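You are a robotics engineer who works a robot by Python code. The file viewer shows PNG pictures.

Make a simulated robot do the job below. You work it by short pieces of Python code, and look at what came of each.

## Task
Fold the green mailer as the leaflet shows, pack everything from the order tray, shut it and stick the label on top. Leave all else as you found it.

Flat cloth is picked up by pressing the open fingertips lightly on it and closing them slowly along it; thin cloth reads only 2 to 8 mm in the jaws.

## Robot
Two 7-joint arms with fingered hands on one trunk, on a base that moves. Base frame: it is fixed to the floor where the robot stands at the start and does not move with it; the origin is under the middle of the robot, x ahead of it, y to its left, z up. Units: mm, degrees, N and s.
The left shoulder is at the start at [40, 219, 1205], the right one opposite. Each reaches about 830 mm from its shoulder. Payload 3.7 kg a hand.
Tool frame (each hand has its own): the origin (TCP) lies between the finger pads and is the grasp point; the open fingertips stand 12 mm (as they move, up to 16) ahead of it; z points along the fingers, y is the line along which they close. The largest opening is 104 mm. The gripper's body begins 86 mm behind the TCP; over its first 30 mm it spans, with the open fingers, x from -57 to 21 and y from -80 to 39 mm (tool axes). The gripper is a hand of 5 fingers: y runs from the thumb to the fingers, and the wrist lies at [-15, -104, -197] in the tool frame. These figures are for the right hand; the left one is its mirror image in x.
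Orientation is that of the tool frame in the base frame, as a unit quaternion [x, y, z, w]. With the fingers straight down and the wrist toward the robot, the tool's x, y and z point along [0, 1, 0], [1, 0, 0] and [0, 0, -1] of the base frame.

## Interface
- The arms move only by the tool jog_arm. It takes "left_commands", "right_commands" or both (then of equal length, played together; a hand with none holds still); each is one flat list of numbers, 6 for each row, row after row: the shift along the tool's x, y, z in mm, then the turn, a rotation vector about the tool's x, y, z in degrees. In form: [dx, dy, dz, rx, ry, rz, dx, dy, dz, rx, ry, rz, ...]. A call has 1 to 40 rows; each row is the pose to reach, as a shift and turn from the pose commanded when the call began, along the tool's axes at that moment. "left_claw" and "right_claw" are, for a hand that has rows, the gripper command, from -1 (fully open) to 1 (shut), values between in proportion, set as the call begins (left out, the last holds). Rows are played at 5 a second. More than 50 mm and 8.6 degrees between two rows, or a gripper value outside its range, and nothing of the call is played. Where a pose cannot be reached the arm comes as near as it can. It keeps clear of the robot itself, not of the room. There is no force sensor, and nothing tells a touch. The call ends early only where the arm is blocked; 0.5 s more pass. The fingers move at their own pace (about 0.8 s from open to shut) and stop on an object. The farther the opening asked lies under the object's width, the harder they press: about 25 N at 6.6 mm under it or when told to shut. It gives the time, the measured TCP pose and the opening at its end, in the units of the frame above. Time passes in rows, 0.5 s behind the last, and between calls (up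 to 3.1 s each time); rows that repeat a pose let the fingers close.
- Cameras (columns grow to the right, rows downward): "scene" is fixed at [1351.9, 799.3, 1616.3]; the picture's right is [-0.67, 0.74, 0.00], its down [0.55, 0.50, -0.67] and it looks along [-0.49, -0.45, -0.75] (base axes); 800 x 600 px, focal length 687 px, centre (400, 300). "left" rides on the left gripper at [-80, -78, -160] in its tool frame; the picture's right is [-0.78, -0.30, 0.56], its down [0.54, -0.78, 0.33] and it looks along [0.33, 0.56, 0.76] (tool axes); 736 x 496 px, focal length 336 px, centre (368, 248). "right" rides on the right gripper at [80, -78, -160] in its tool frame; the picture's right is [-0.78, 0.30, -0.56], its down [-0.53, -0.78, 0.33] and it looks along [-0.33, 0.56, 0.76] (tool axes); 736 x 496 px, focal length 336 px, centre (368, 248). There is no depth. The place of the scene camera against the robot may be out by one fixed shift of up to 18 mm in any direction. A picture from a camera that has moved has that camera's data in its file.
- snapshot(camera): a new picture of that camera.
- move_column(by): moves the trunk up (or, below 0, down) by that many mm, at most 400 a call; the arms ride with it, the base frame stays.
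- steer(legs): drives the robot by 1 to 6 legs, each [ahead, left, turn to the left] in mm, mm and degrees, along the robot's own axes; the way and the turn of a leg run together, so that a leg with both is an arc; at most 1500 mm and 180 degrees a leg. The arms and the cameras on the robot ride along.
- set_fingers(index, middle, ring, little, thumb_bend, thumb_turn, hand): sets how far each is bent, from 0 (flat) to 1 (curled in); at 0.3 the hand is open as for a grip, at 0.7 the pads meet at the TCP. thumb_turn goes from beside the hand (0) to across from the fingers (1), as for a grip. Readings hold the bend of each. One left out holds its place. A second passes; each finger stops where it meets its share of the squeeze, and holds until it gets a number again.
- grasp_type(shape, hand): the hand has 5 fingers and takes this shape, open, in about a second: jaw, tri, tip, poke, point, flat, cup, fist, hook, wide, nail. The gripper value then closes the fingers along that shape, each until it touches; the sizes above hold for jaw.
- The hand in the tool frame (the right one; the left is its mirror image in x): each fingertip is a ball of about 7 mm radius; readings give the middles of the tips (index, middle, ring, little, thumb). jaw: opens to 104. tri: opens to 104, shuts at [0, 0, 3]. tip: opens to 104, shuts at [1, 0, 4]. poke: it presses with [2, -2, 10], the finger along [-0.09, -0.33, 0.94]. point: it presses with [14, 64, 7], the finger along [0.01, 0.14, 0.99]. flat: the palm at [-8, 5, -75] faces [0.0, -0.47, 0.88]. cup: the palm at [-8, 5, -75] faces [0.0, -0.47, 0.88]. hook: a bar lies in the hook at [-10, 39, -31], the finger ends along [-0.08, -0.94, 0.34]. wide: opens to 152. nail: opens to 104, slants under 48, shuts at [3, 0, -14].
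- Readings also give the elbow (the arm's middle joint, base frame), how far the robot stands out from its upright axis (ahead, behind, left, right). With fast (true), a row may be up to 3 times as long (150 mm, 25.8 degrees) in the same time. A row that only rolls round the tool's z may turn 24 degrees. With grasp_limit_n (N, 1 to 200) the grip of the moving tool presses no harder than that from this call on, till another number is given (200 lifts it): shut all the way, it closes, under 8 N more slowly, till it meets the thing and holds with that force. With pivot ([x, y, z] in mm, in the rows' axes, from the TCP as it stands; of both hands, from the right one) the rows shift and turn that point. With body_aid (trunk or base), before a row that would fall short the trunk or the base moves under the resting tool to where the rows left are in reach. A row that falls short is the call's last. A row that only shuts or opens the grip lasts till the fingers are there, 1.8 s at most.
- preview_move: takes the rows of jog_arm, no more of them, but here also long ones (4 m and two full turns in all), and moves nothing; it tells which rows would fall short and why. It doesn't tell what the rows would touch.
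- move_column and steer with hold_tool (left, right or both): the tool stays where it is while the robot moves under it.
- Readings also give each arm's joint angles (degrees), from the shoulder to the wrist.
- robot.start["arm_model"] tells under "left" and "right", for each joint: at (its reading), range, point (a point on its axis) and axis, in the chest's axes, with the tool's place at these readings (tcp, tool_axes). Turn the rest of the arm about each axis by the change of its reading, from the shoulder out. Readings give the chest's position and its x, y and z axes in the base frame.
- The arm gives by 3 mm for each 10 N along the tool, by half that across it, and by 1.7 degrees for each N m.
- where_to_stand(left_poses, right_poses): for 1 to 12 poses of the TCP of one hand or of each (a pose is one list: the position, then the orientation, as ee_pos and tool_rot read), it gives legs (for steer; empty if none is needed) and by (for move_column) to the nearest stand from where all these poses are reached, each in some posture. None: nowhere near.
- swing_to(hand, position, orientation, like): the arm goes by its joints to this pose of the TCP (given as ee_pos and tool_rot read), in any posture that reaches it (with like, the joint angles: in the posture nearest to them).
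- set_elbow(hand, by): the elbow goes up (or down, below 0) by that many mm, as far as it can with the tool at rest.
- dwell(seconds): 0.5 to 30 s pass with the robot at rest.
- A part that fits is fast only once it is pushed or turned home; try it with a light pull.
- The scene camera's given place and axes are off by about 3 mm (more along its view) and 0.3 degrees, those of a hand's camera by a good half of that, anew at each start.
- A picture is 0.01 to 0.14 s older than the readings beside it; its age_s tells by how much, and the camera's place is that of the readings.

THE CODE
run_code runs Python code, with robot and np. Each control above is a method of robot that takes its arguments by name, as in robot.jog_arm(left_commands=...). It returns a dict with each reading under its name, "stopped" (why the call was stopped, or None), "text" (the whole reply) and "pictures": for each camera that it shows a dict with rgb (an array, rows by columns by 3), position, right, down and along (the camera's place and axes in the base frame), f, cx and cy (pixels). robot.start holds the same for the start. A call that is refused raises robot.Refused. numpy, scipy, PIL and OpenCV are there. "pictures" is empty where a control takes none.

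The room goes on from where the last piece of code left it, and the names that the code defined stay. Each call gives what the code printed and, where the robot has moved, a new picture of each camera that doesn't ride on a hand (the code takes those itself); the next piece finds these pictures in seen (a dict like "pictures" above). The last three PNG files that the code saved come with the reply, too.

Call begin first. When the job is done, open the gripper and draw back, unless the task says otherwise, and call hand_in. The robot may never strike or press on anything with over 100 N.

Request:
begin()

```text
The code runs in /workdir/runs/start0.
t: 0.0
left_ee_pos: [396.4, 436.8, 1013.9]
left_tool_rot: [0.707, 0.708, 0.0, 0.0]
left_width: 103.6
left_shape: jaw
left_bend: [0.3, 0.3, 0.3, 0.3, 0.3, 0.97]
left_fingertips: [[-5.3, 57.8, 3.8], [10.7, 58.6, 3.9], [27.6, 59.7, -0.4], [42.7, 57.1, -18.8], [0.5, -59.3, 2.4]]
left_joint angles: [1.4, 55.6, 27.5, 119.8, 59.8, -92.8, 10.5]
left_elbow: [61.2, 485.2, 1033.2]
right_ee_pos: [290.4, 50.1, 891.5]
right_tool_rot: [0.708, 0.707, 0.0, 0.0]
right_width: 103.7
right_shape: jaw
right_bend: [0.3, 0.3, 0.3, 0.3, 0.3, 0.97]
right_fingertips: [[6.3, 58.2, 2.9], [-11.2, 58.9, 4.0], [-28.0, 59.5, 0.3], [-43.0, 56.7, -19.3], [-0.8, -59.1, 2.0]]
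right_joint angles: [10.6, -4.9, -63.0, 126.0, -28.2, -114.6, 47.4]
right_elbow: [106.1, -177.0, 896.1]
trunk travel left (down, up): [-442.0, 29.0]
robot x, y, heading: [-0.4, 3.5, -0.2]
stands out: [473.0, 314.0, 559.0, 274.0]
chest position: [0.6, 1.8, 1204.2]
chest axes: [[1.0, 0.0, -0.0006], [0.0, 1.0, -0.0023], [0.0006, 0.0023, 1.0]]
at 0 s; pictures: scene
```

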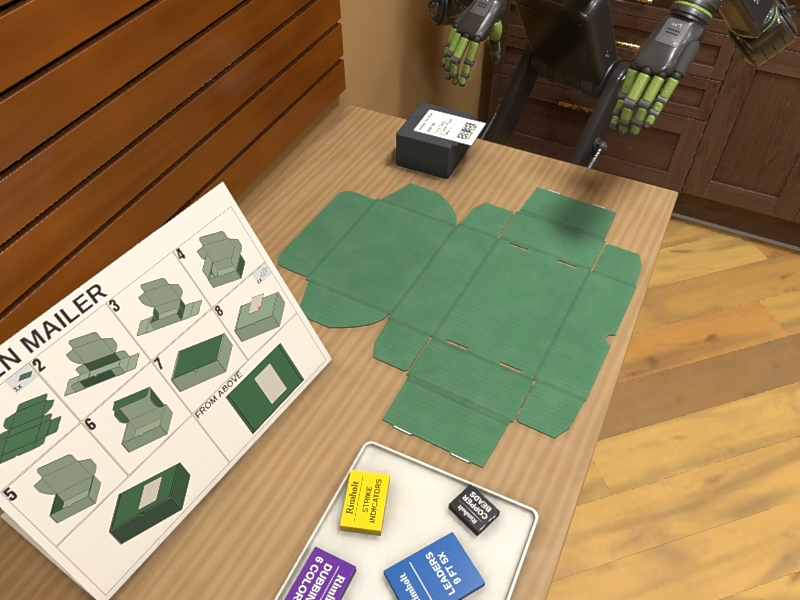

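```python
import json
from PIL import Image
print({k:v for k,v in robot.start.items() if k not in ('pictures','text')})
print(robot.start['text'])
p=robot.start['pictures']['scene']
print({k:v for k,v in p.items() if k!='rgb'})
Image.fromarray(p['rgb']).resize((1600,1200),Image.LANCZOS).save('s.png')
for c in ('left','right'):
    r=robot.snapshot(camera=c)
    q=r['pictures'][c]
    print({k:v for k,v in q.items() if k!='rgb'})
    Image.fromarray(q['rgb']).save(c+'.png')
```

```text
{'stopped': None, 't': 0.0, 'left_ee_pos': [396.4, 436.8, 1013.9], 'left_tool_rot': [0.707, 0.708, 0.0, 0.0], 'left_width': 103.6, 'left_shape': 'jaw', 'left_bend': [0.3, 0.3, 0.3, 0.3, 0.3, 0.97], 'left_fingertips': [[-5.3, 57.8, 3.8], [10.7, 58.6, 3.9], [27.6, 59.7, -0.4], [42.7, 57.1, -18.8], [0.5, -59.3, 2.4]], 'left_joint angles': [1.4, 55.6, 27.5, 119.8, 59.8, -92.8, 10.5], 'left_elbow': [61.2, 485.2, 1033.2], 'right_ee_pos': [290.4, 50.1, 891.5], 'right_tool_rot': [0.708, 0.707, 0.0, 0.0], 'right_width': 103.7, 'right_shape': 'jaw', 'right_bend': [0.3, 0.3, 0.3, 0.3, 0.3, 0.97], 'right_fingertips': [[6.3, 58.2, 2.9], [-11.2, 58.9, 4.0], [-28.0, 59.5, 0.3], [-43.0, 56.7, -19.3], [-0.8, -59.1, 2.0]], 'right_joint angles': [10.6, -4.9, -63.0, 126.0, -28.2, -114.6, 47.4], 'right_elbow': [106.1, -177.0, 896.1], 'trunk travel left (down, up)': [-442.0, 29.0], 'robot x, y, heading': [-0.4, 3.5, -0.2], 'stands out': [473.0, 314.0, 559.0, 274.0], 'chest position': [0.6, 1.8, 1204.2], 'chest axes': [[1.0, 0.0, -0.0006], [0.0, 1.0, -0.0023], [0.0006, 0.0023, 1.0]], 'arm_model': {'left': {'at': [1.4, 55.55, 27.49, 119.82, 59.8, -92.81, 10.55], 'range': [[-66.0, 170.0], [-23.0, 147.0], [-147.0, 147.0], [2.0, 144.0], [-164.0, 164.0], [-115.0, 115.0], [-172.0, 172.0]], 'point': [[39.3, 147.8, 1.0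], [39.3, 216.3, 1.1], [40.7, 294.9, -52.5], [61.4, 483.5, -169.6], [141.0, 483.1, -116.3], [291.1, 446.3, 9.2], [324.3, 446.4, -34.7]], 'axis': [[0.0, -1.0, -0.0023], [0.9997, -0.0001, 0.0251], [-0.0142, -0.8259, 0.5636], [0.4798, -0.5001, -0.7209], [-0.7541, 0.185, -0.6302], [-0.1463, -0.9827, -0.1134], [-0.6025, -0.0024, 0.7981]], 'slides': [False, False, False, False, False, False, False], 'tcp': [395.8, 431.9, -188.0], 'tool_axes': [[0.0003, 1.0, 0.0032], [1.0, -0.0003, 0.0009], [0.0009, 0.0032, -1.0]]}, 'right': {'at': [10.65, -4.85, -63.0, 125.98, -28.19, -114.56, 47.4], 'range': [[-66.0, 170.0], [-23.0, 147.0], [-147.0, 147.0], [2.0, 144.0], [-164.0, 164.0], [-115.0, 115.0], [-172.0, 172.0]], 'point': [[39.3, -153.4, 0.3], [39.3, -221.9, 0.1], [56.9, -213.7, -93.1], [106.5, -176.6, -307.2], [137.2, -102.3, -255.1], [185.3, 30.5, -114.8], [218.4, 30.7, -158.7]], 'axis': [[0.0, -1.0, -0.0023], [-0.9827, 0.0004, -0.1853], [0.1846, 0.0869, -0.979], [0.8827, -0.4527, 0.1263], [0.2413, 0.6671, 0.7048], [0.5874, -0.6785, 0.4411], [0.6023, 0.0024, -0.7983]], 'slides': [False, False, False, False, False, False, False], 'tcp': [289.8, 46.1, -312.0], 'tool_axes': [[0.0003, 1.0, 0.0033], [1.0, -0.0003, 0.0006], [0.0006, 0.0033, -1.0]]}}}
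t: 0.0
left_ee_pos: [396.4, 436.8, 1013.9]
left_tool_rot: [0.707, 0.708, 0.0, 0.0]
left_width: 103.6
left_shape: jaw
left_bend: [0.3, 0.3, 0.3, 0.3, 0.3, 0.97]
left_fingertips: [[-5.3, 57.8, 3.8], [10.7, 58.6, 3.9], [27.6, 59.7, -0.4], [42.7, 57.1, -18.8], [0.5, -59.3, 2.4]]
left_joint angles: [1.4, 55.6, 27.5, 119.8, 59.8, -92.8, 10.5]
left_elbow: [61.2, 485.2, 1033.2]
right_ee_pos: [290.4, 50.1, 891.5]
right_tool_rot: [0.708, 0.707, 0.0, 0.0]
right_width: 103.7
right_shape: jaw
right_bend: [0.3, 0.3, 0.3, 0.3, 0.3, 0.97]
right_fingertips: [[6.3, 58.2, 2.9], [-11.2, 58.9, 4.0], [-28.0, 59.5, 0.3], [-43.0, 56.7, -19.3], [-0.8, -59.1, 2.0]]
right_joint angles: [10.6, -4.9, -63.0, 126.0, -28.2, -114.6, 47.4]
right_elbow: [106.1, -177.0, 896.1]
trunk travel left (down, up): [-442.0, 29.0]
robot x, y, heading: [-0.4, 3.5, -0.2]
stands out: [473.0, 314.0, 559.0, 274.0]
chest position: [0.6, 1.8, 1204.2]
chest axes: [[1.0, 0.0, -0.0006], [0.0, 1.0, -0.0023], [0.0006, 0.0023, 1.0]]
{'position': array([1351.9,  799.3, 1616.3]), 'right': array([-0.6719,  0.7406,  0.    ]), 'down': array([ 0.552 ,  0.5008, -0.6667]), 'along': array([-0.4937, -0.4479, -0.7454]), 'f': 686.7, 'cx': 400.0, 'cy': 300.0, 'age_s': 0.104}
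{'position': array([ 319.7,  357.3, 1173.7]), 'right': array([-0.2956, -0.7775, -0.5551]), 'down': array([-0.7774,  0.5335, -0.3333]), 'along': array([ 0.5553,  0.333 , -0.7621]), 'f': 336.4, 'cx': 368.0, 'cy': 248.0, 'age_s': 0.035}
{'position': array([ 213.6,  129.6, 1051.6]), 'right': array([ 0.2968, -0.7754,  0.5574]), 'down': array([-0.7772, -0.5353, -0.331 ]), 'along': array([ 0.555 , -0.3349, -0.7615]), 'f': 336.4, 'cx': 368.0, 'cy': 248.0, 'age_s': 0.041}
at 0 s; pictures: s.png, left.png, right.png
```

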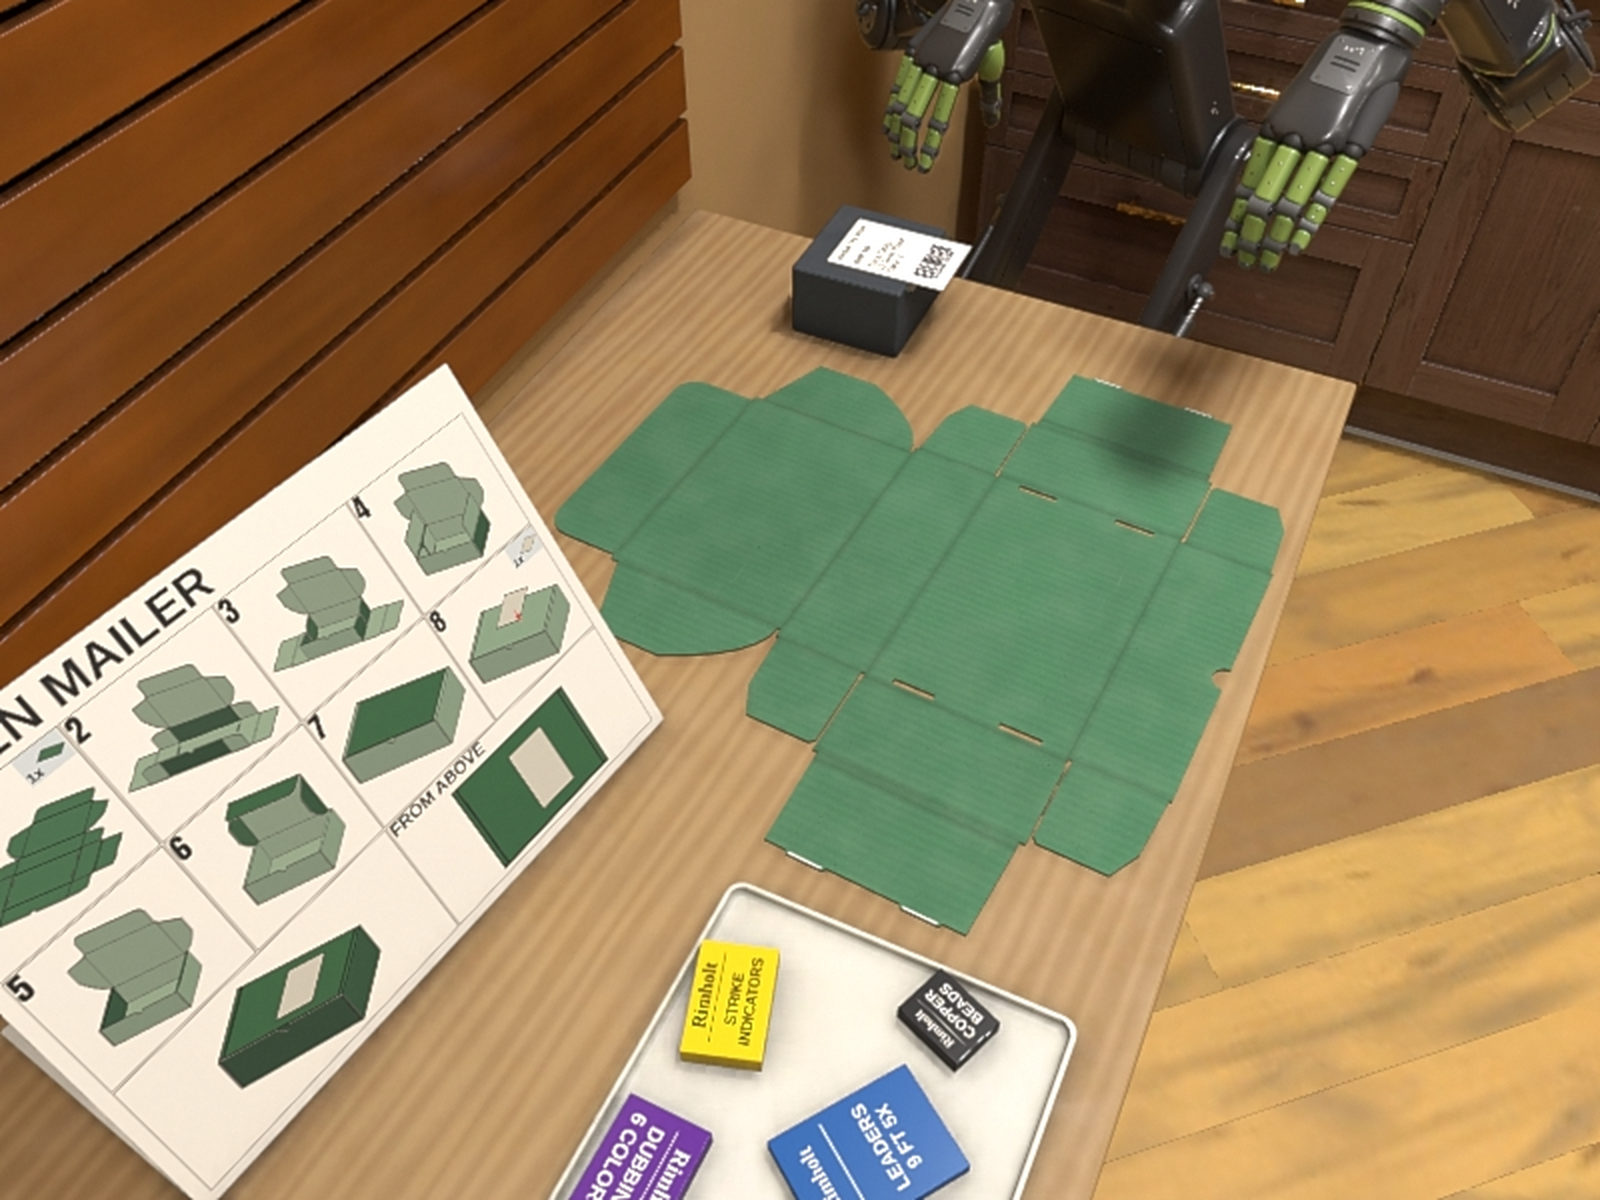

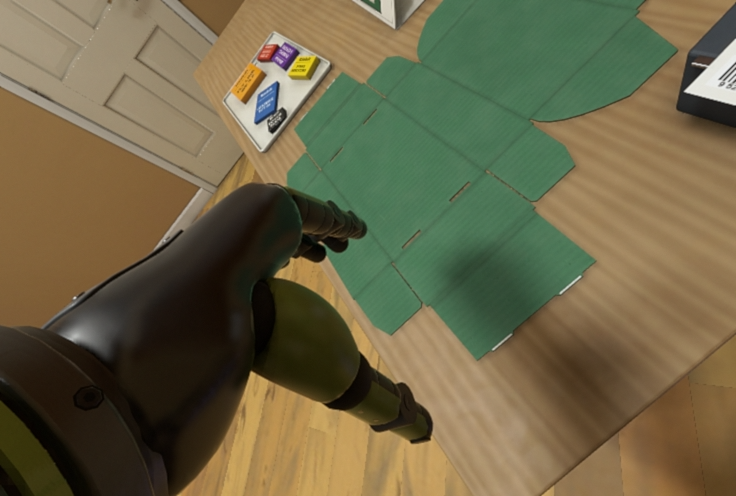

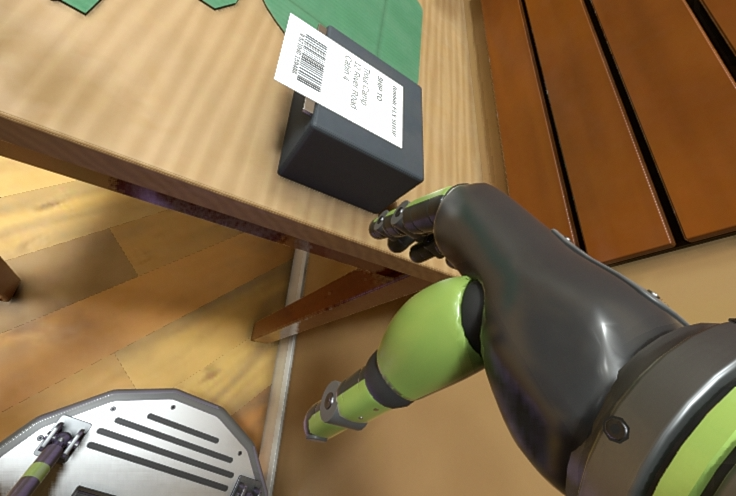

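```python
import cv2
from scipy.spatial.transform import Rotation as Rot
S0=robot.start['pictures']['scene']
L0=robot.snapshot(camera='left')['pictures']['left']
R0=robot.snapshot(camera='right')['pictures']['right']
def ray(c,u,v):
    d=np.array(c['along'])+np.array(c['right'])*(u-c['cx'])/c['f']+np.array(c['down'])*(v-c['cy'])/c['f']
    return np.array(c['position'],float),d/np.linalg.norm(d)
def onz(c,u,v,z):
    o,d=ray(c,u,v); return o+d*(z-o[2])/d[2]
def proj(c,P):
    d=np.array(P,float)-np.array(c['position']); z=d@c['along']
    return np.array([c['cx']+c['f']*(d@c['right'])/z,c['cy']+c['f']*(d@c['down'])/z])
def tri(*obs):
    A=np.zeros((3,3));b=np.zeros(3);rs=[]
    for c,u,v in obs:
        o,d=ray(c,u,v);M=np.eye(3)-np.outer(d,d);A+=M;b+=M@o;rs.append((o,M))
    P=np.linalg.solve(A,b)
    return P.round(1),[round(float(np.linalg.norm(M@(P-o))),1) for o,M in rs]
print(tri((S0,537.5,187.5),(L0,596,262)))
print(tri((S0,615.5,211.5),(L0,478,360)))
print(tri((S0,519,246.5),(L0,459,192)))
print(tri((S0,567,263.5),(L0,411,239)))
print(tri((S0,457,344.5),(L0,370,116)))
print(tri((S0,510,366.5),(L0,336,155)))
print(tri((S0,486,122),(R0,275,79)),tri((S0,473,145),(R0,290,13)))
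print(tri((S0,447,177.5),(L0,677,108)))
def crop(c,x0,y0,x1,y1,s,name):
    im=Image.fromarray(c['rgb']).crop((x0,y0,x1,y1)).resize((int((x1-x0)*s),int((y1-y0)*s)),Image.LANCZOS); im.save(name); return im
# rectified leaflet
src=np.float32([[222,182],[331,359],[104,602],[-110,400]])
crop(S0,0,170,340,600,3.5,'a.png')
```

```text
(array([424.6, 303.7, 795.3]), [2.9, 2.9])
(array([390.2, 450.3, 797.8]), [1.7, 1.7])
(array([582.8, 374.4, 799.4]), [2.5, 2.5])
(array([563.2, 458.7, 799.7]), [2.1, 2.1])
(array([821.5, 430.1, 801.3]), [3.3, 3.3])
(array([801. , 515.3, 801.1]), [1.5, 1.5])
(array([416.9, 167.2, 873.6]), [2.8, 2.8]) (array([489.8, 192.1, 872.6]), [3.9, 3.9])
(array([518.9, 161.5, 799.7]), [2.9, 2.9])
at 0 s; pictures: a.png
```

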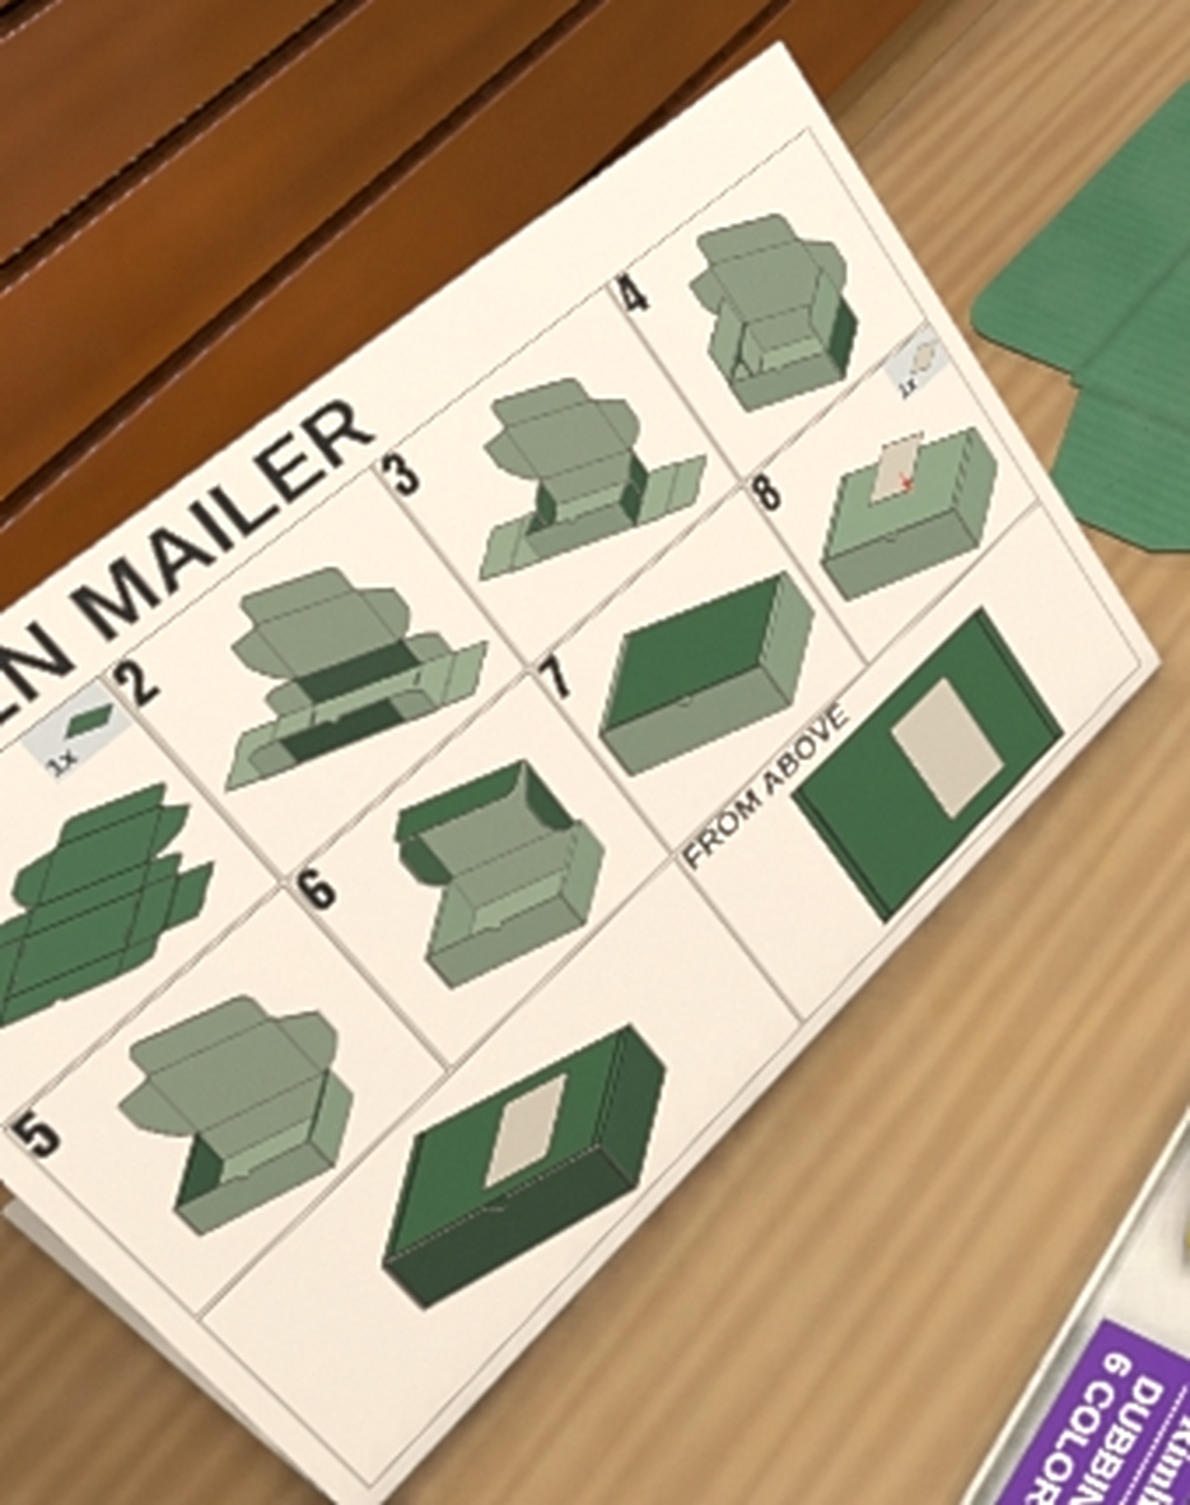

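```python
from PIL import ImageDraw
def ortho(c,x0,x1,y0,y1,z,s=1.5,name='o.png',grid=50):
    # picture: as seen from robot standing at +y looking -y : right = -x, down = +y
    W=int((x1-x0)*s);H=int((y1-y0)*s)
    xs=x1-(np.arange(W)+.5)/s; ys=y0+(np.arange(H)+.5)/s
    X,Y=np.meshgrid(xs,ys)
    D=np.stack([X,Y,np.full_like(X,z)],-1)-np.array(c['position'])
    zz=D@np.array(c['along'])
    U=c['cx']+c['f']*(D@np.array(c['right']))/zz-0.5;V=c['cy']+c['f']*(D@np.array(c['down']))/zz-0.5
    U[zz<=0]=-10
    im=Image.fromarray(cv2.remap(np.ascontiguousarray(c['rgb']),U.astype('f4'),V.astype('f4'),cv2.INTER_CUBIC))
    d=ImageDraw.Draw(im,'RGBA')
    if grid:
        for x in np.arange(np.ceil(x0/grid)*grid,x1,grid):
            d.line([((x1-x)*s,0),((x1-x)*s,H)],fill=(255,255,255,60)); d.text(((x1-x)*s+2,2),str(int(x)),fill=(255,255,0,255))
        for y in np.arange(np.ceil(y0/grid)*grid,y1,grid):
            d.line([(0,(y-y0)*s),(W,(y-y0)*s)],fill=(255,255,255,60)); d.text((2,(y-y0)*s+2),str(int(y)),fill=(255,255,0,255))
    if name: im.save(name)
    return im
ortho(S0,250,1350,-150,750,799,1.4,'o.png')
ortho(L0,250,1350,-150,750,799,1.4,'o2.png')
```

```text
at 0 s; pictures: o.png, o2.png
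```

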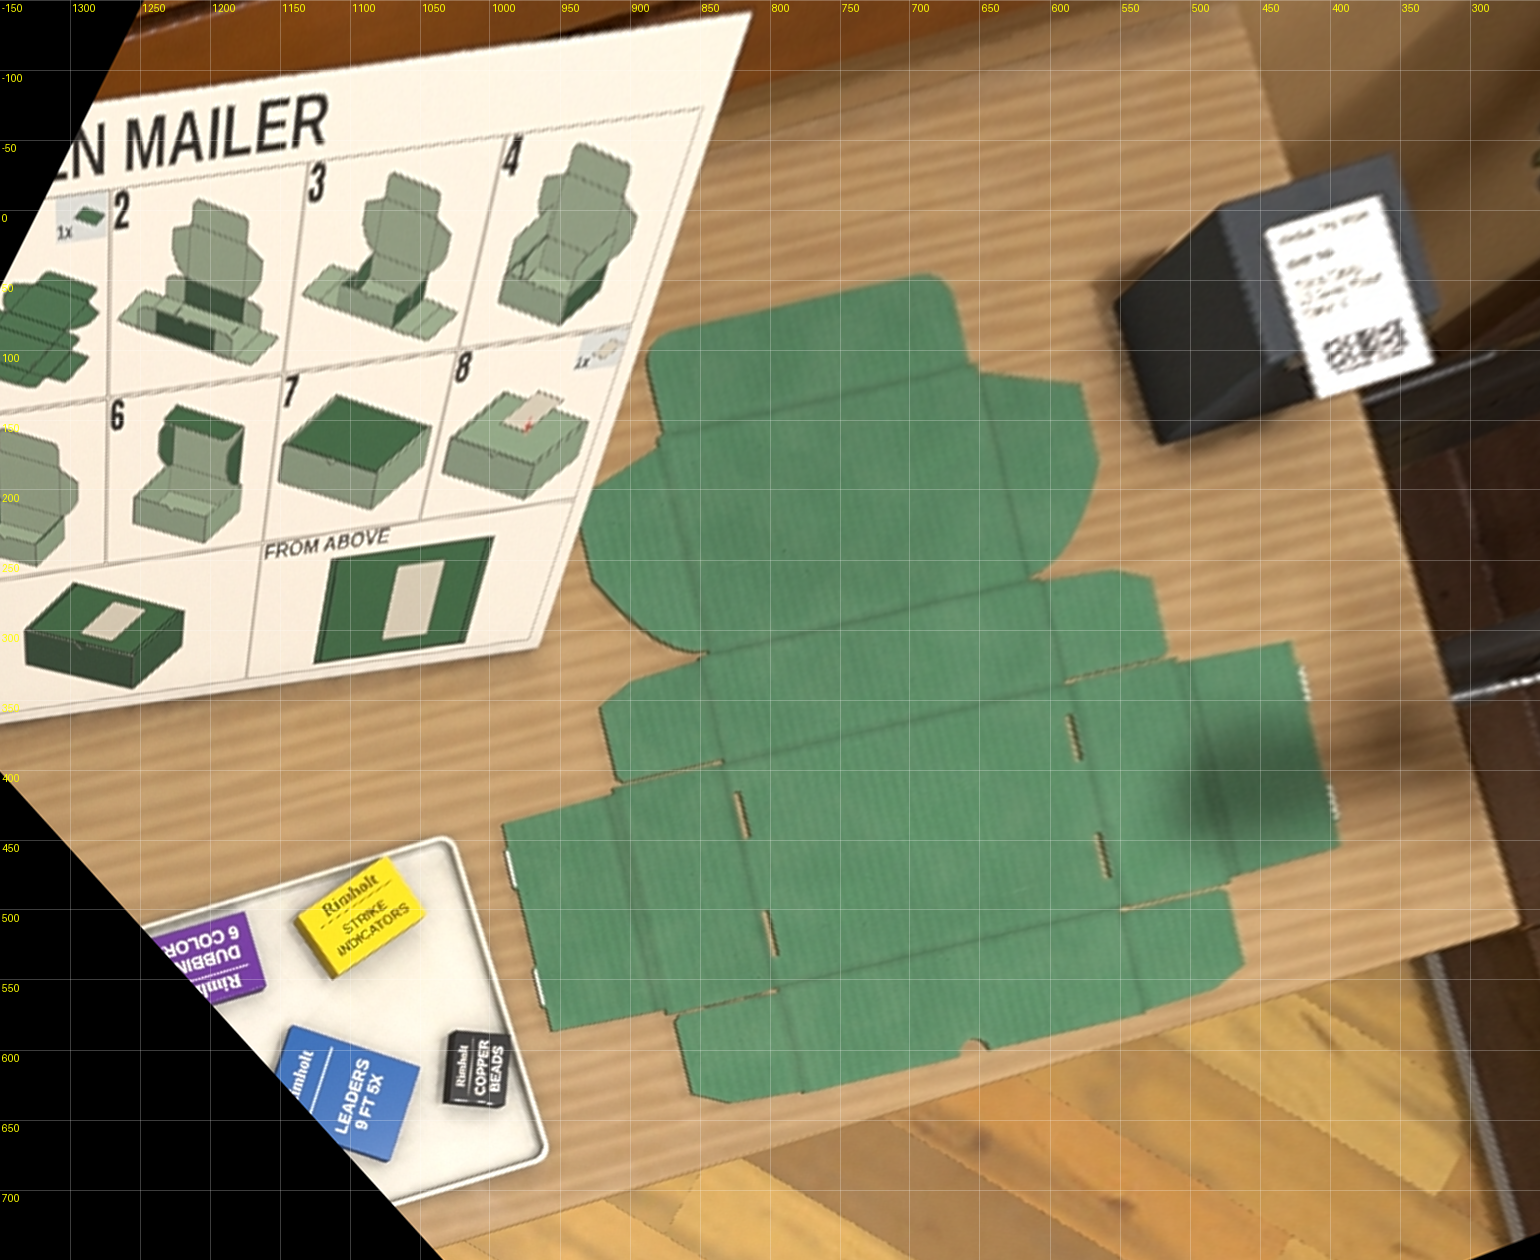

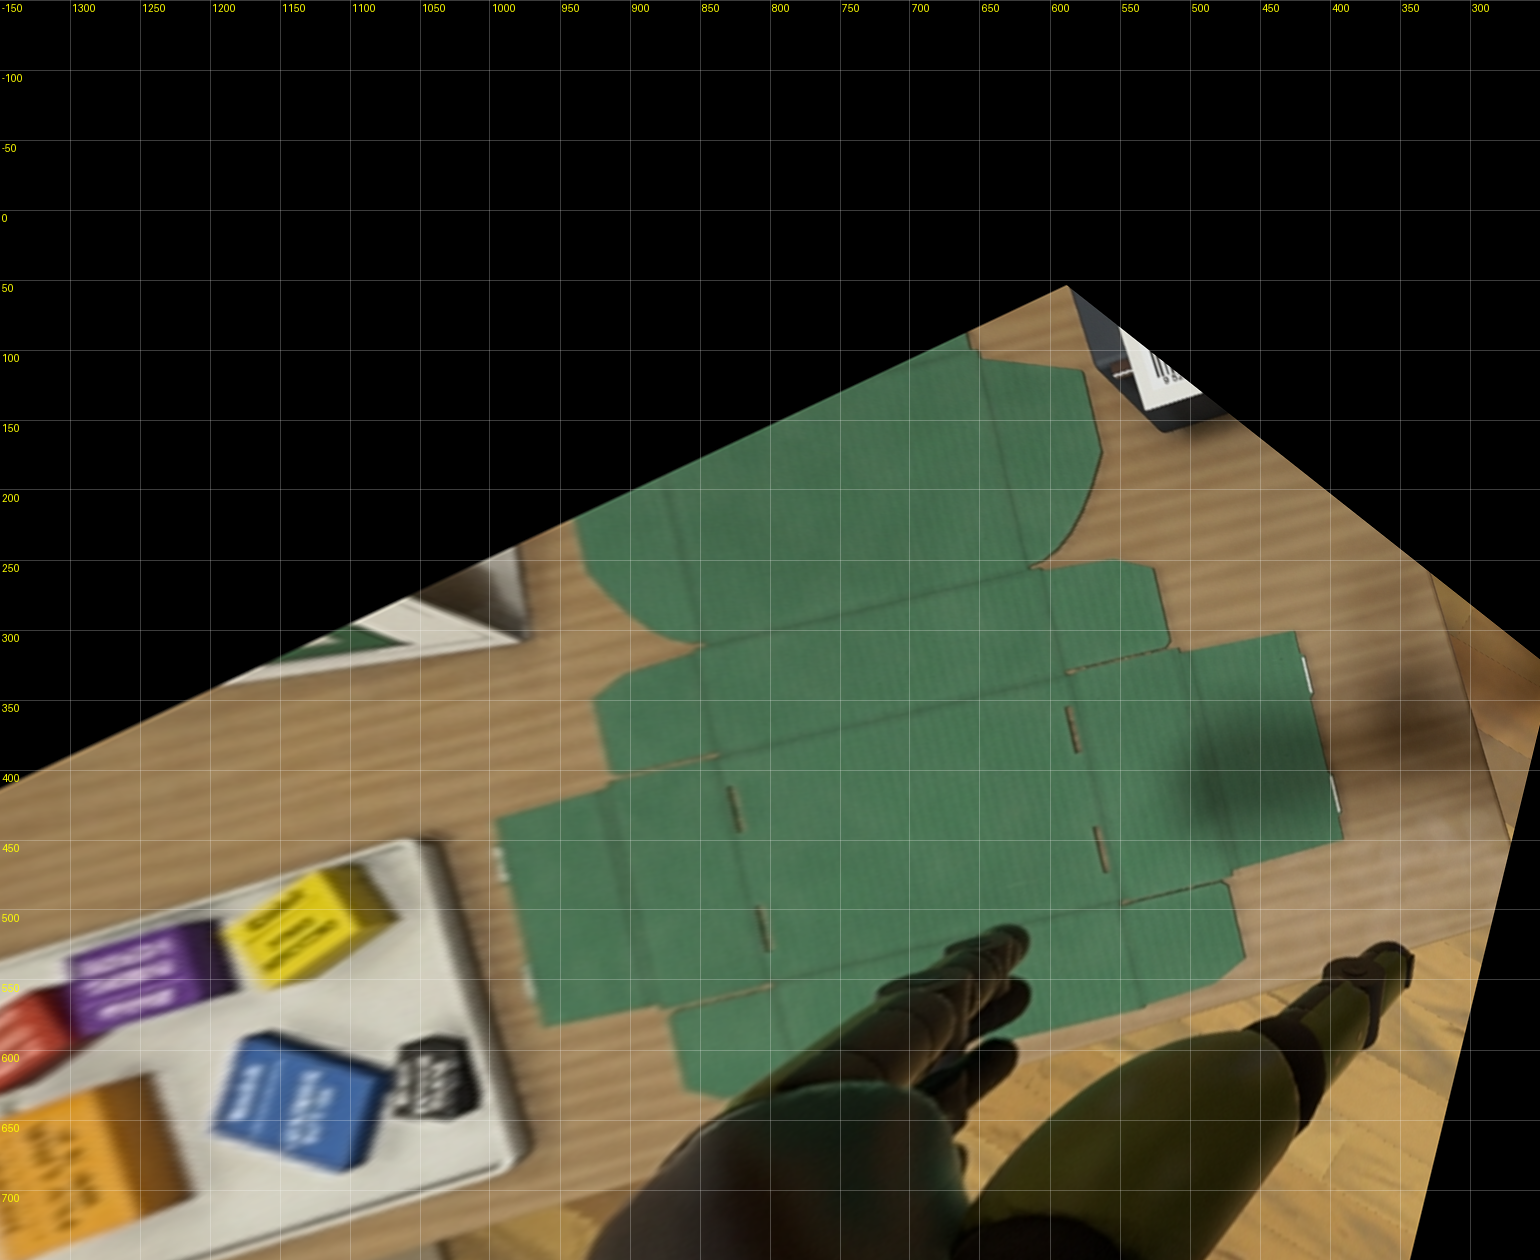

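```python
import time
for uv in [(672,213),(800,250)]: print(onz(S0,*uv,0).round())
E=[onz(S0,*uv,798) for uv in [(678,192),(549,600),(349,105)]]
print(np.round(E))
d=E[1]-E[0];print(np.degrees(np.arctan2(d[1],d[0])))
d=E[0]-E[2];print(np.degrees(np.arctan2(d[1],d[0])),np.linalg.norm(d))
for uv in [(214,193),(243,152),(0,78)]: print(onz(L0,*uv,0).round())
print(onz(L0,197,70,798).round())
for uv in [(255,340),(10,300)]: print(onz(R0,*uv,0).round())
print([m for m in dir(robot) if not m.startswith('_')])
```

```text
[-677.  266.    0.]
[-794.  676.    0.]
[[ 263.  510.  798.]
 [1037.  745.  798.]
 [ 468. -150.  798.]]
16.928492267479072
107.29558616545798 690.7602578414544
[2436. 1915.    0.]
[2579. 1554.    0.]
[-109599.  -78649.       0.]
[1702.  909.  798.]
[459. -94.   0.]
[303. 434.   0.]
['Refused', 'start']
at 0 s; pictures: none, as the robot has not moved
```

```python
lib=r'''
import numpy as np, cv2
from PIL import Image, ImageDraw
from scipy.spatial.transform import Rotation as Rot, Slerp
A=np.array
TH=np.radians(17.0)
RW=A([[np.sin(TH),np.cos(TH),0],[-np.cos(TH),np.sin(TH),0],[0,0,1]])  # columns: W axes in base
OW=A([638.7,624.8,798.0])
def w2b(p): return RW@A(p,float)+OW
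def b2w(p): return RW.T@(A(p,float)-OW)
def unit(v): v=A(v,float); return v/np.linalg.norm(v)
def Rx(a): return Rot.from_euler('x',a,degrees=True).as_matrix()
def Ry(a): return Rot.from_euler('y',a,degrees=True).as_matrix()
def Rz(a): return Rot.from_euler('z',a,degrees=True).as_matrix()
DOWN=A([[0,1,0],[1,0,0],[0,0,-1]],float)
def frame(z,y):
    z=unit(z); y=A(y,float); y=unit(y-z*(y@z)); return np.stack([np.cross(y,z),y,z],1)
HN={'L':'left','R':'right'}
def upd(r):
    global st
    st={**st,**{k:v for k,v in r.items() if k!='pictures'}}
    return r
def meas(h):
    return b2w(st[HN[h]+'_ee_pos']), RW.T@Rot.from_quat(st[HN[h]+'_tool_rot']).as_matrix()
def sync(*hs):
    for h in (hs or 'LR'): cmd[h]=meas(h)
def tips(h):
    p,R=meas(h); return A(st[HN[h]+'_fingertips'])@R.T+p
def ang(R1,R2): return np.degrees(Rot.from_matrix(R1.T@R2).magnitude())
def show(hs='LR'):
    for h in hs:
        p,R=meas(h); c,Rc=cmd[h]
        print(h,'p',p.round(1),'err',(p-c).round(1),'%.1fdeg'%ang(R,Rc),'w',st[HN[h]+'_width'],'q',np.round(st[HN[h]+'_joint angles']).astype(int).tolist())
def lerp(a,b,t):
    rv=Rot.from_matrix(a[1].T@b[1]).as_rotvec()
    return a[0]+(b[0]-a[0])*t, a[1]@Rot.from_rotvec(rv*t).as_matrix()
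def norm_pose(w,prev):
    if w is None: return prev
    if isinstance(w,tuple) and len(w)==2: return (A(w[0],float),A(w[1],float))
    return (A(w,float),prev[1])
def plan(L=None,R=None,v=25,w=6):
    ws={h:x for h,x in (('L',L),('R',R)) if x is not None}
    n=max(len(x) for x in ws.values())
    cur={h:cmd[h] for h in ws}; rows={h:[] for h in ws}
    for i in range(n):
        nx={h:norm_pose(ws[h][i] if i<len(ws[h]) else None,cur[h]) for h in ws}
        k=max(1,max(int(np.ceil(max(np.linalg.norm(nx[h][0]-cur[h][0])/v,ang(nx[h][1],cur[h][1])/w)-1e-6)) for h in ws))
        for h in ws: rows[h]+=[lerp(cur[h],nx[h],(j+1)/k) for j in range(k)]
        cur=nx
    return rows
def rel(c,poses):
    out=[]
    for p,R in poses:
        out+=list(c[1].T@(p-c[0]))+list(np.degrees(Rot.from_matrix(c[1].T@R).as_rotvec()))
    return [round(float(x),3) for x in out]
class Short(Exception): pass
def go(L=None,R=None,v=25,w=6,lc=None,rc=None,quiet=False,**kw):
    rows=plan(L,R,v,w); n=len(next(iter(rows.values())))
    for i in range(0,n,40):
        a={HN[h]+'_commands':rel(cmd[h],rows[h][i:i+40]) for h in rows}
        if i==0:
            if lc is not None: a['left_claw']=lc
            if rc is not None: a['right_claw']=rc
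        r=upd(robot.jog_arm(**a,**kw))
        for h in rows: cmd[h]=rows[h][i:i+40][-1]
        extra=[l for l in r['text'].split('\n') if not any(l.startswith(k) for k in ('t:','left_','right_','trunk tr','robot x','stands','chest'))]
        if extra: print('NOTE',extra)
        if r['stopped']:
            print('STOPPED',r['stopped']); show(); sync(*rows); raise Short(r['stopped'])
    if not quiet: show(rows.keys())
    return r
def prev(L=None,R=None,v=45,w=8):
    rows=plan(L,R,v,w)
    a={HN[h]+'_commands':rel(cmd[h],rows[h][:40]) for h in rows}
    r=robot.preview_move(**a); print(r['text']); return r
def swing(h,p,R,like=None):
    a=dict(hand=HN[h],position=[float(x) for x in w2b(p)],orientation=[float(x) for x in Rot.from_matrix(RW@R).as_quat()])
    if like is not None: a['like']=[float(x) for x in like]
    r=upd(robot.swing_to(**a))
    if r['stopped']: print('STOPPED',r['stopped']); sync(h); raise Short(r['stopped'])
    sync(h); 
    print('swing err',(cmd[h][0]-A(p)).round(1),round(ang(cmd[h][1],R),1))
    show(h); return r
def camW(c):
    return dict(rgb=c['rgb'],position=b2w(c['position']),right=RW.T@c['right'],down=RW.T@c['down'],along=RW.T@c['along'],f=c['f'],cx=c['cx'],cy=c['cy'])
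def snap(n):
    n={'L':'left','R':'right','S':'scene'}[n]
    r=upd(robot.snapshot(camera=n)); c=camW(r['pictures'][n])
    if n=='scene': c['position']=c['position']+SOFF
    return c
def save(c,name,box=None,s=1):
    im=Image.fromarray(c['rgb'])
    if box: im=im.crop(box)
    if s!=1: im=im.resize((int(im.width*s),int(im.height*s)),Image.LANCZOS)
    if name: im.save(name)
    return im
def orthoW(c,x0,x1,y0,y1,z,s=1.5,name='o.png',grid=50):
    W=int((y1-y0)*s);H=int((x1-x0)*s)
    Y,X=np.meshgrid(y1-(np.arange(W)+.5)/s,x1-(np.arange(H)+.5)/s)
    D=np.stack([X,Y,np.full_like(X,z)],-1)-A(c['position'])
    zz=D@c['along']
    U=c['cx']+c['f']*(D@c['right'])/zz-0.5;V=c['cy']+c['f']*(D@c['down'])/zz-0.5
    U[zz<=0]=-10
    im=Image.fromarray(cv2.remap(np.ascontiguousarray(c['rgb']),U.astype('f4'),V.astype('f4'),cv2.INTER_CUBIC))
    d=ImageDraw.Draw(im,'RGBA')
    if grid:
        for y in np.arange(np.ceil(y0/grid)*grid,y1,grid):
            d.line([((y1-y)*s,0),((y1-y)*s,H)],fill=(255,255,255,60)); d.text(((y1-y)*s+2,2),str(int(y)),fill=(255,255,0,255))
        for x in np.arange(np.ceil(x0/grid)*grid,x1,grid):
            d.line([(0,(x1-x)*s),(W,(x1-x)*s)],fill=(255,255,255,60)); d.text((2,(x1-x)*s+2),str(int(x)),fill=(255,255,0,255))
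    if name: im.save(name)
    return im
def robW():
    x,y,h=st['robot x, y, heading']; return b2w([x,y,0])[:2], h+73.0
'''
open('lib.py','w').write(lib)
st={k:v for k,v in robot.start.items() if k!='pictures'}; cmd={}; SOFF=np.zeros(3)
exec(lib); sync(); np.set_printoptions(suppress=True,linewidth=160)
show()
p,R=cmd['R']
r=go(R=[p+[0,0,60],b2w([330,-60,1030])])
print(r['text'])
```

```text
L p [ 108.9 -286.7  215.9] err [0. 0. 0.] 0.0deg w 103.6 q [1, 56, 28, 120, 60, -93, 10]
R p [ 447.8 -501.1   93.5] err [0. 0. 0.] 0.0deg w 103.7 q [11, -5, -63, 126, -28, -115, 47]
NOTE ["right hand out of reach, approached as far as the arm can: row 1 (row 1: the arm would meet the robot's body; short by 8.0 mm and 0.0 degrees)", "right joints allow a turn about the tool's z of: [0.0, -280.0]"]
R p [ 449.4 -501.5  107.9] err [-115.2   -6.1 -124.1] 0.0deg w 103.7 q [9, -8, -61, 127, -31, -116, 43]
t: 1.3
left_ee_pos: [396.1, 437.3, 1013.6]
left_tool_rot: [0.707, 0.708, 0.0, 0.0]
left_width: 103.6
left_shape: jaw
left_bend: [0.3, 0.3, 0.3, 0.3, 0.3, 0.97]
left_fingertips: [[-5.3, 57.8, 3.8], [10.7, 58.6, 3.9], [27.6, 59.7, -0.4], [42.7, 57.1, -18.8], [0.5, -59.3, 2.4]]
left_joint angles: [1.3, 55.5, 27.6, 119.8, 59.9, -92.8, 10.4]
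left_elbow: [61.2, 485.2, 1033.2]
right_ee_pos: [290.5, 48.4, 905.9]
right_tool_rot: [0.708, 0.707, 0.0, 0.0]
right_width: 103.7
right_shape: jaw
right_bend: [0.3, 0.3, 0.3, 0.3, 0.3, 0.97]
right_fingertips: [[6.3, 58.2, 2.9], [-11.2, 58.9, 4.0], [-28.0, 59.5, 0.3], [-43.0, 56.7, -19.3], [-0.8, -59.1, 2.0]]
right_joint angles: [9.1, -7.6, -61.2, 127.2, -31.2, -115.6, 42.7]
right_elbow: [102.1, -156.6, 900.0]
right hand out of reach, approached as far as the arm can: row 1 (row 1: the arm would meet the robot's body; short by 8.0 mm and 0.0 degrees)
right joints allow a turn about the tool's z of: [0.0, -280.0]
trunk travel left (down, up): [-442.0, 29.0]
robot x, y, heading: [-0.4, 3.5, -0.2]
stands out: [473.0, 314.0, 559.0, 277.0]
chest position: [0.5, 1.9, 1204.2]
chest axes: [[1.0, 0.0, -0.0005], [0.0, 1.0, -0.0024], [0.0005, 0.0024, 1.0]]
at 1 s; pictures: scene
```

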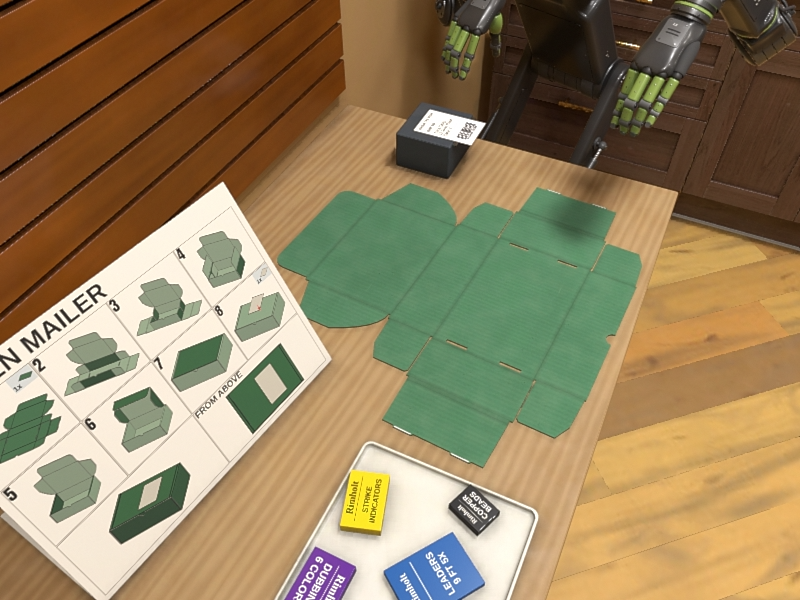

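```python
lib=lib.replace("""        if r['stopped']:
            print('STOPPED',r['stopped']); show(); sync(*rows); raise Short(r['stopped'])""","""        if r['stopped'] or 'out of reach' in r['text']:
            print('STOPPED',r['stopped']); show(); sync(*rows); raise Short(r['stopped'])""")
lib=lib.replace("""        if extra: print('NOTE',extra)""","""        extra=[l for l in extra if 'joints allow' not in l]
        if extra: print('NOTE',extra)""")
exec(lib); sync()
r=upd(robot.steer(legs=[[-255,830,0],[0,0,-73]])); print(r['stopped'],robW()); sync(); show()
print(r['text'])
```

```text
None (array([-449.14375531, -787.07448635]), -2.0)
L p [ -40.  -363.1  217.1] err [0. 0. 0.] 0.0deg w 103.6 q [2, 56, 27, 120, 60, -93, 11]
R p [-158.2 -747.5  107.1] err [0. 0. 0.] 0.0deg w 103.7 q [9, -8, -61, 127, -31, -116, 43]
t: 9.5
left_ee_pos: [279.8, 556.9, 1015.1]
left_tool_rot: [0.991, 0.132, -0.001, -0.001]
left_width: 103.6
left_shape: jaw
left_bend: [0.3, 0.3, 0.3, 0.3, 0.3, 0.97]
left_fingertips: [[-5.3, 57.8, 3.8], [10.7, 58.6, 3.9], [27.6, 59.7, -0.4], [42.7, 57.1, -18.8], [0.5, -59.3, 2.4]]
left_joint angles: [1.5, 55.6, 27.4, 119.8, 59.8, -92.8, 10.6]
left_elbow: [241.9, 893.6, 1035.6]
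right_ee_pos: [-122.4, 557.5, 905.1]
right_tool_rot: [0.991, 0.131, -0.001, -0.001]
right_width: 103.7
right_shape: jaw
right_bend: [0.3, 0.3, 0.3, 0.3, 0.3, 0.97]
right_fingertips: [[6.3, 58.2, 2.9], [-11.2, 58.9, 4.0], [-28.0, 59.5, 0.3], [-43.0, 56.7, -19.3], [-0.8, -59.1, 2.0]]
right_joint angles: [9.1, -7.7, -61.3, 127.1, -31.2, -115.6, 42.7]
right_elbow: [-372.5, 687.9, 899.6]
trunk travel left (down, up): [-442.0, 29.0]
robot x, y, heading: [-245.3, 824.2, -75.0]
stands out: [473.0, 314.0, 559.0, 277.0]
chest position: [-242.3, 825.5, 1204.8]
chest axes: [[0.2602, -0.9656, -0.0008], [0.9656, 0.2602, -0.0022], [0.0024, -0.0002, 1.0]]
at 10 s; pictures: scene
```

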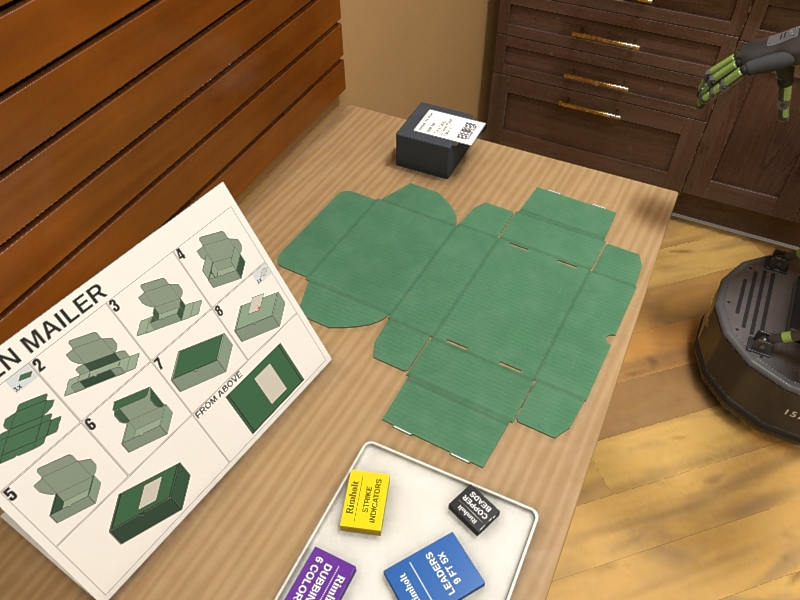

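```python
swing('R',[-100,-1050,217],DOWN,like=[1.4,45,10,115,50,-92,10])
FT={}
for b in [0,.1,.2,.3,.4,.5,.6,.7,.8,.9,1.0]:
    r=upd(robot.set_fingers(index=b,middle=b,ring=b,little=b,thumb_bend=0.0,thumb_turn=0.0,hand='right'))
    FT[b]=(r['right_bend'],r['right_fingertips'])
    print(b,r['right_bend'],r['right_fingertips'])
upd(robot.set_fingers(index=0,middle=0,ring=0,little=0,hand='right'))
TT={}
for tt in [0,.25,.5,.75,1.0]:
    for tb in [0,.3,.5,.7,1.0]:
        r=upd(robot.set_fingers(thumb_bend=tb,thumb_turn=tt,hand='right'))
        TT[tt,tb]=r['right_fingertips'][4]
    print(tt,[TT[tt,tb] for tb in [0,.3,.5,.7,1.0]])
for sh in ['tri','tip','poke','point','flat','cup','fist','hook','wide','nail','jaw']:
    r=upd(robot.grasp_type(shape=sh,hand='right'))
    print(sh,r['right_width'],r['right_bend'],r['right_fingertips'])
```

```text
Traceback (most recent call last):
  File "code7", line 2, in <module>
    swing('R',[-100,-1050,217],DOWN,like=[1.4,45,10,115,50,-92,10])
    ~~~~~^^^^^^^^^^^^^^^^^^^^^^^^^^^^^^^^^^^^^^^^^^^^^^^^^^^^^^^^^^
Refused: it found no way there; nothing moved
at 10 s; pictures: scene
```

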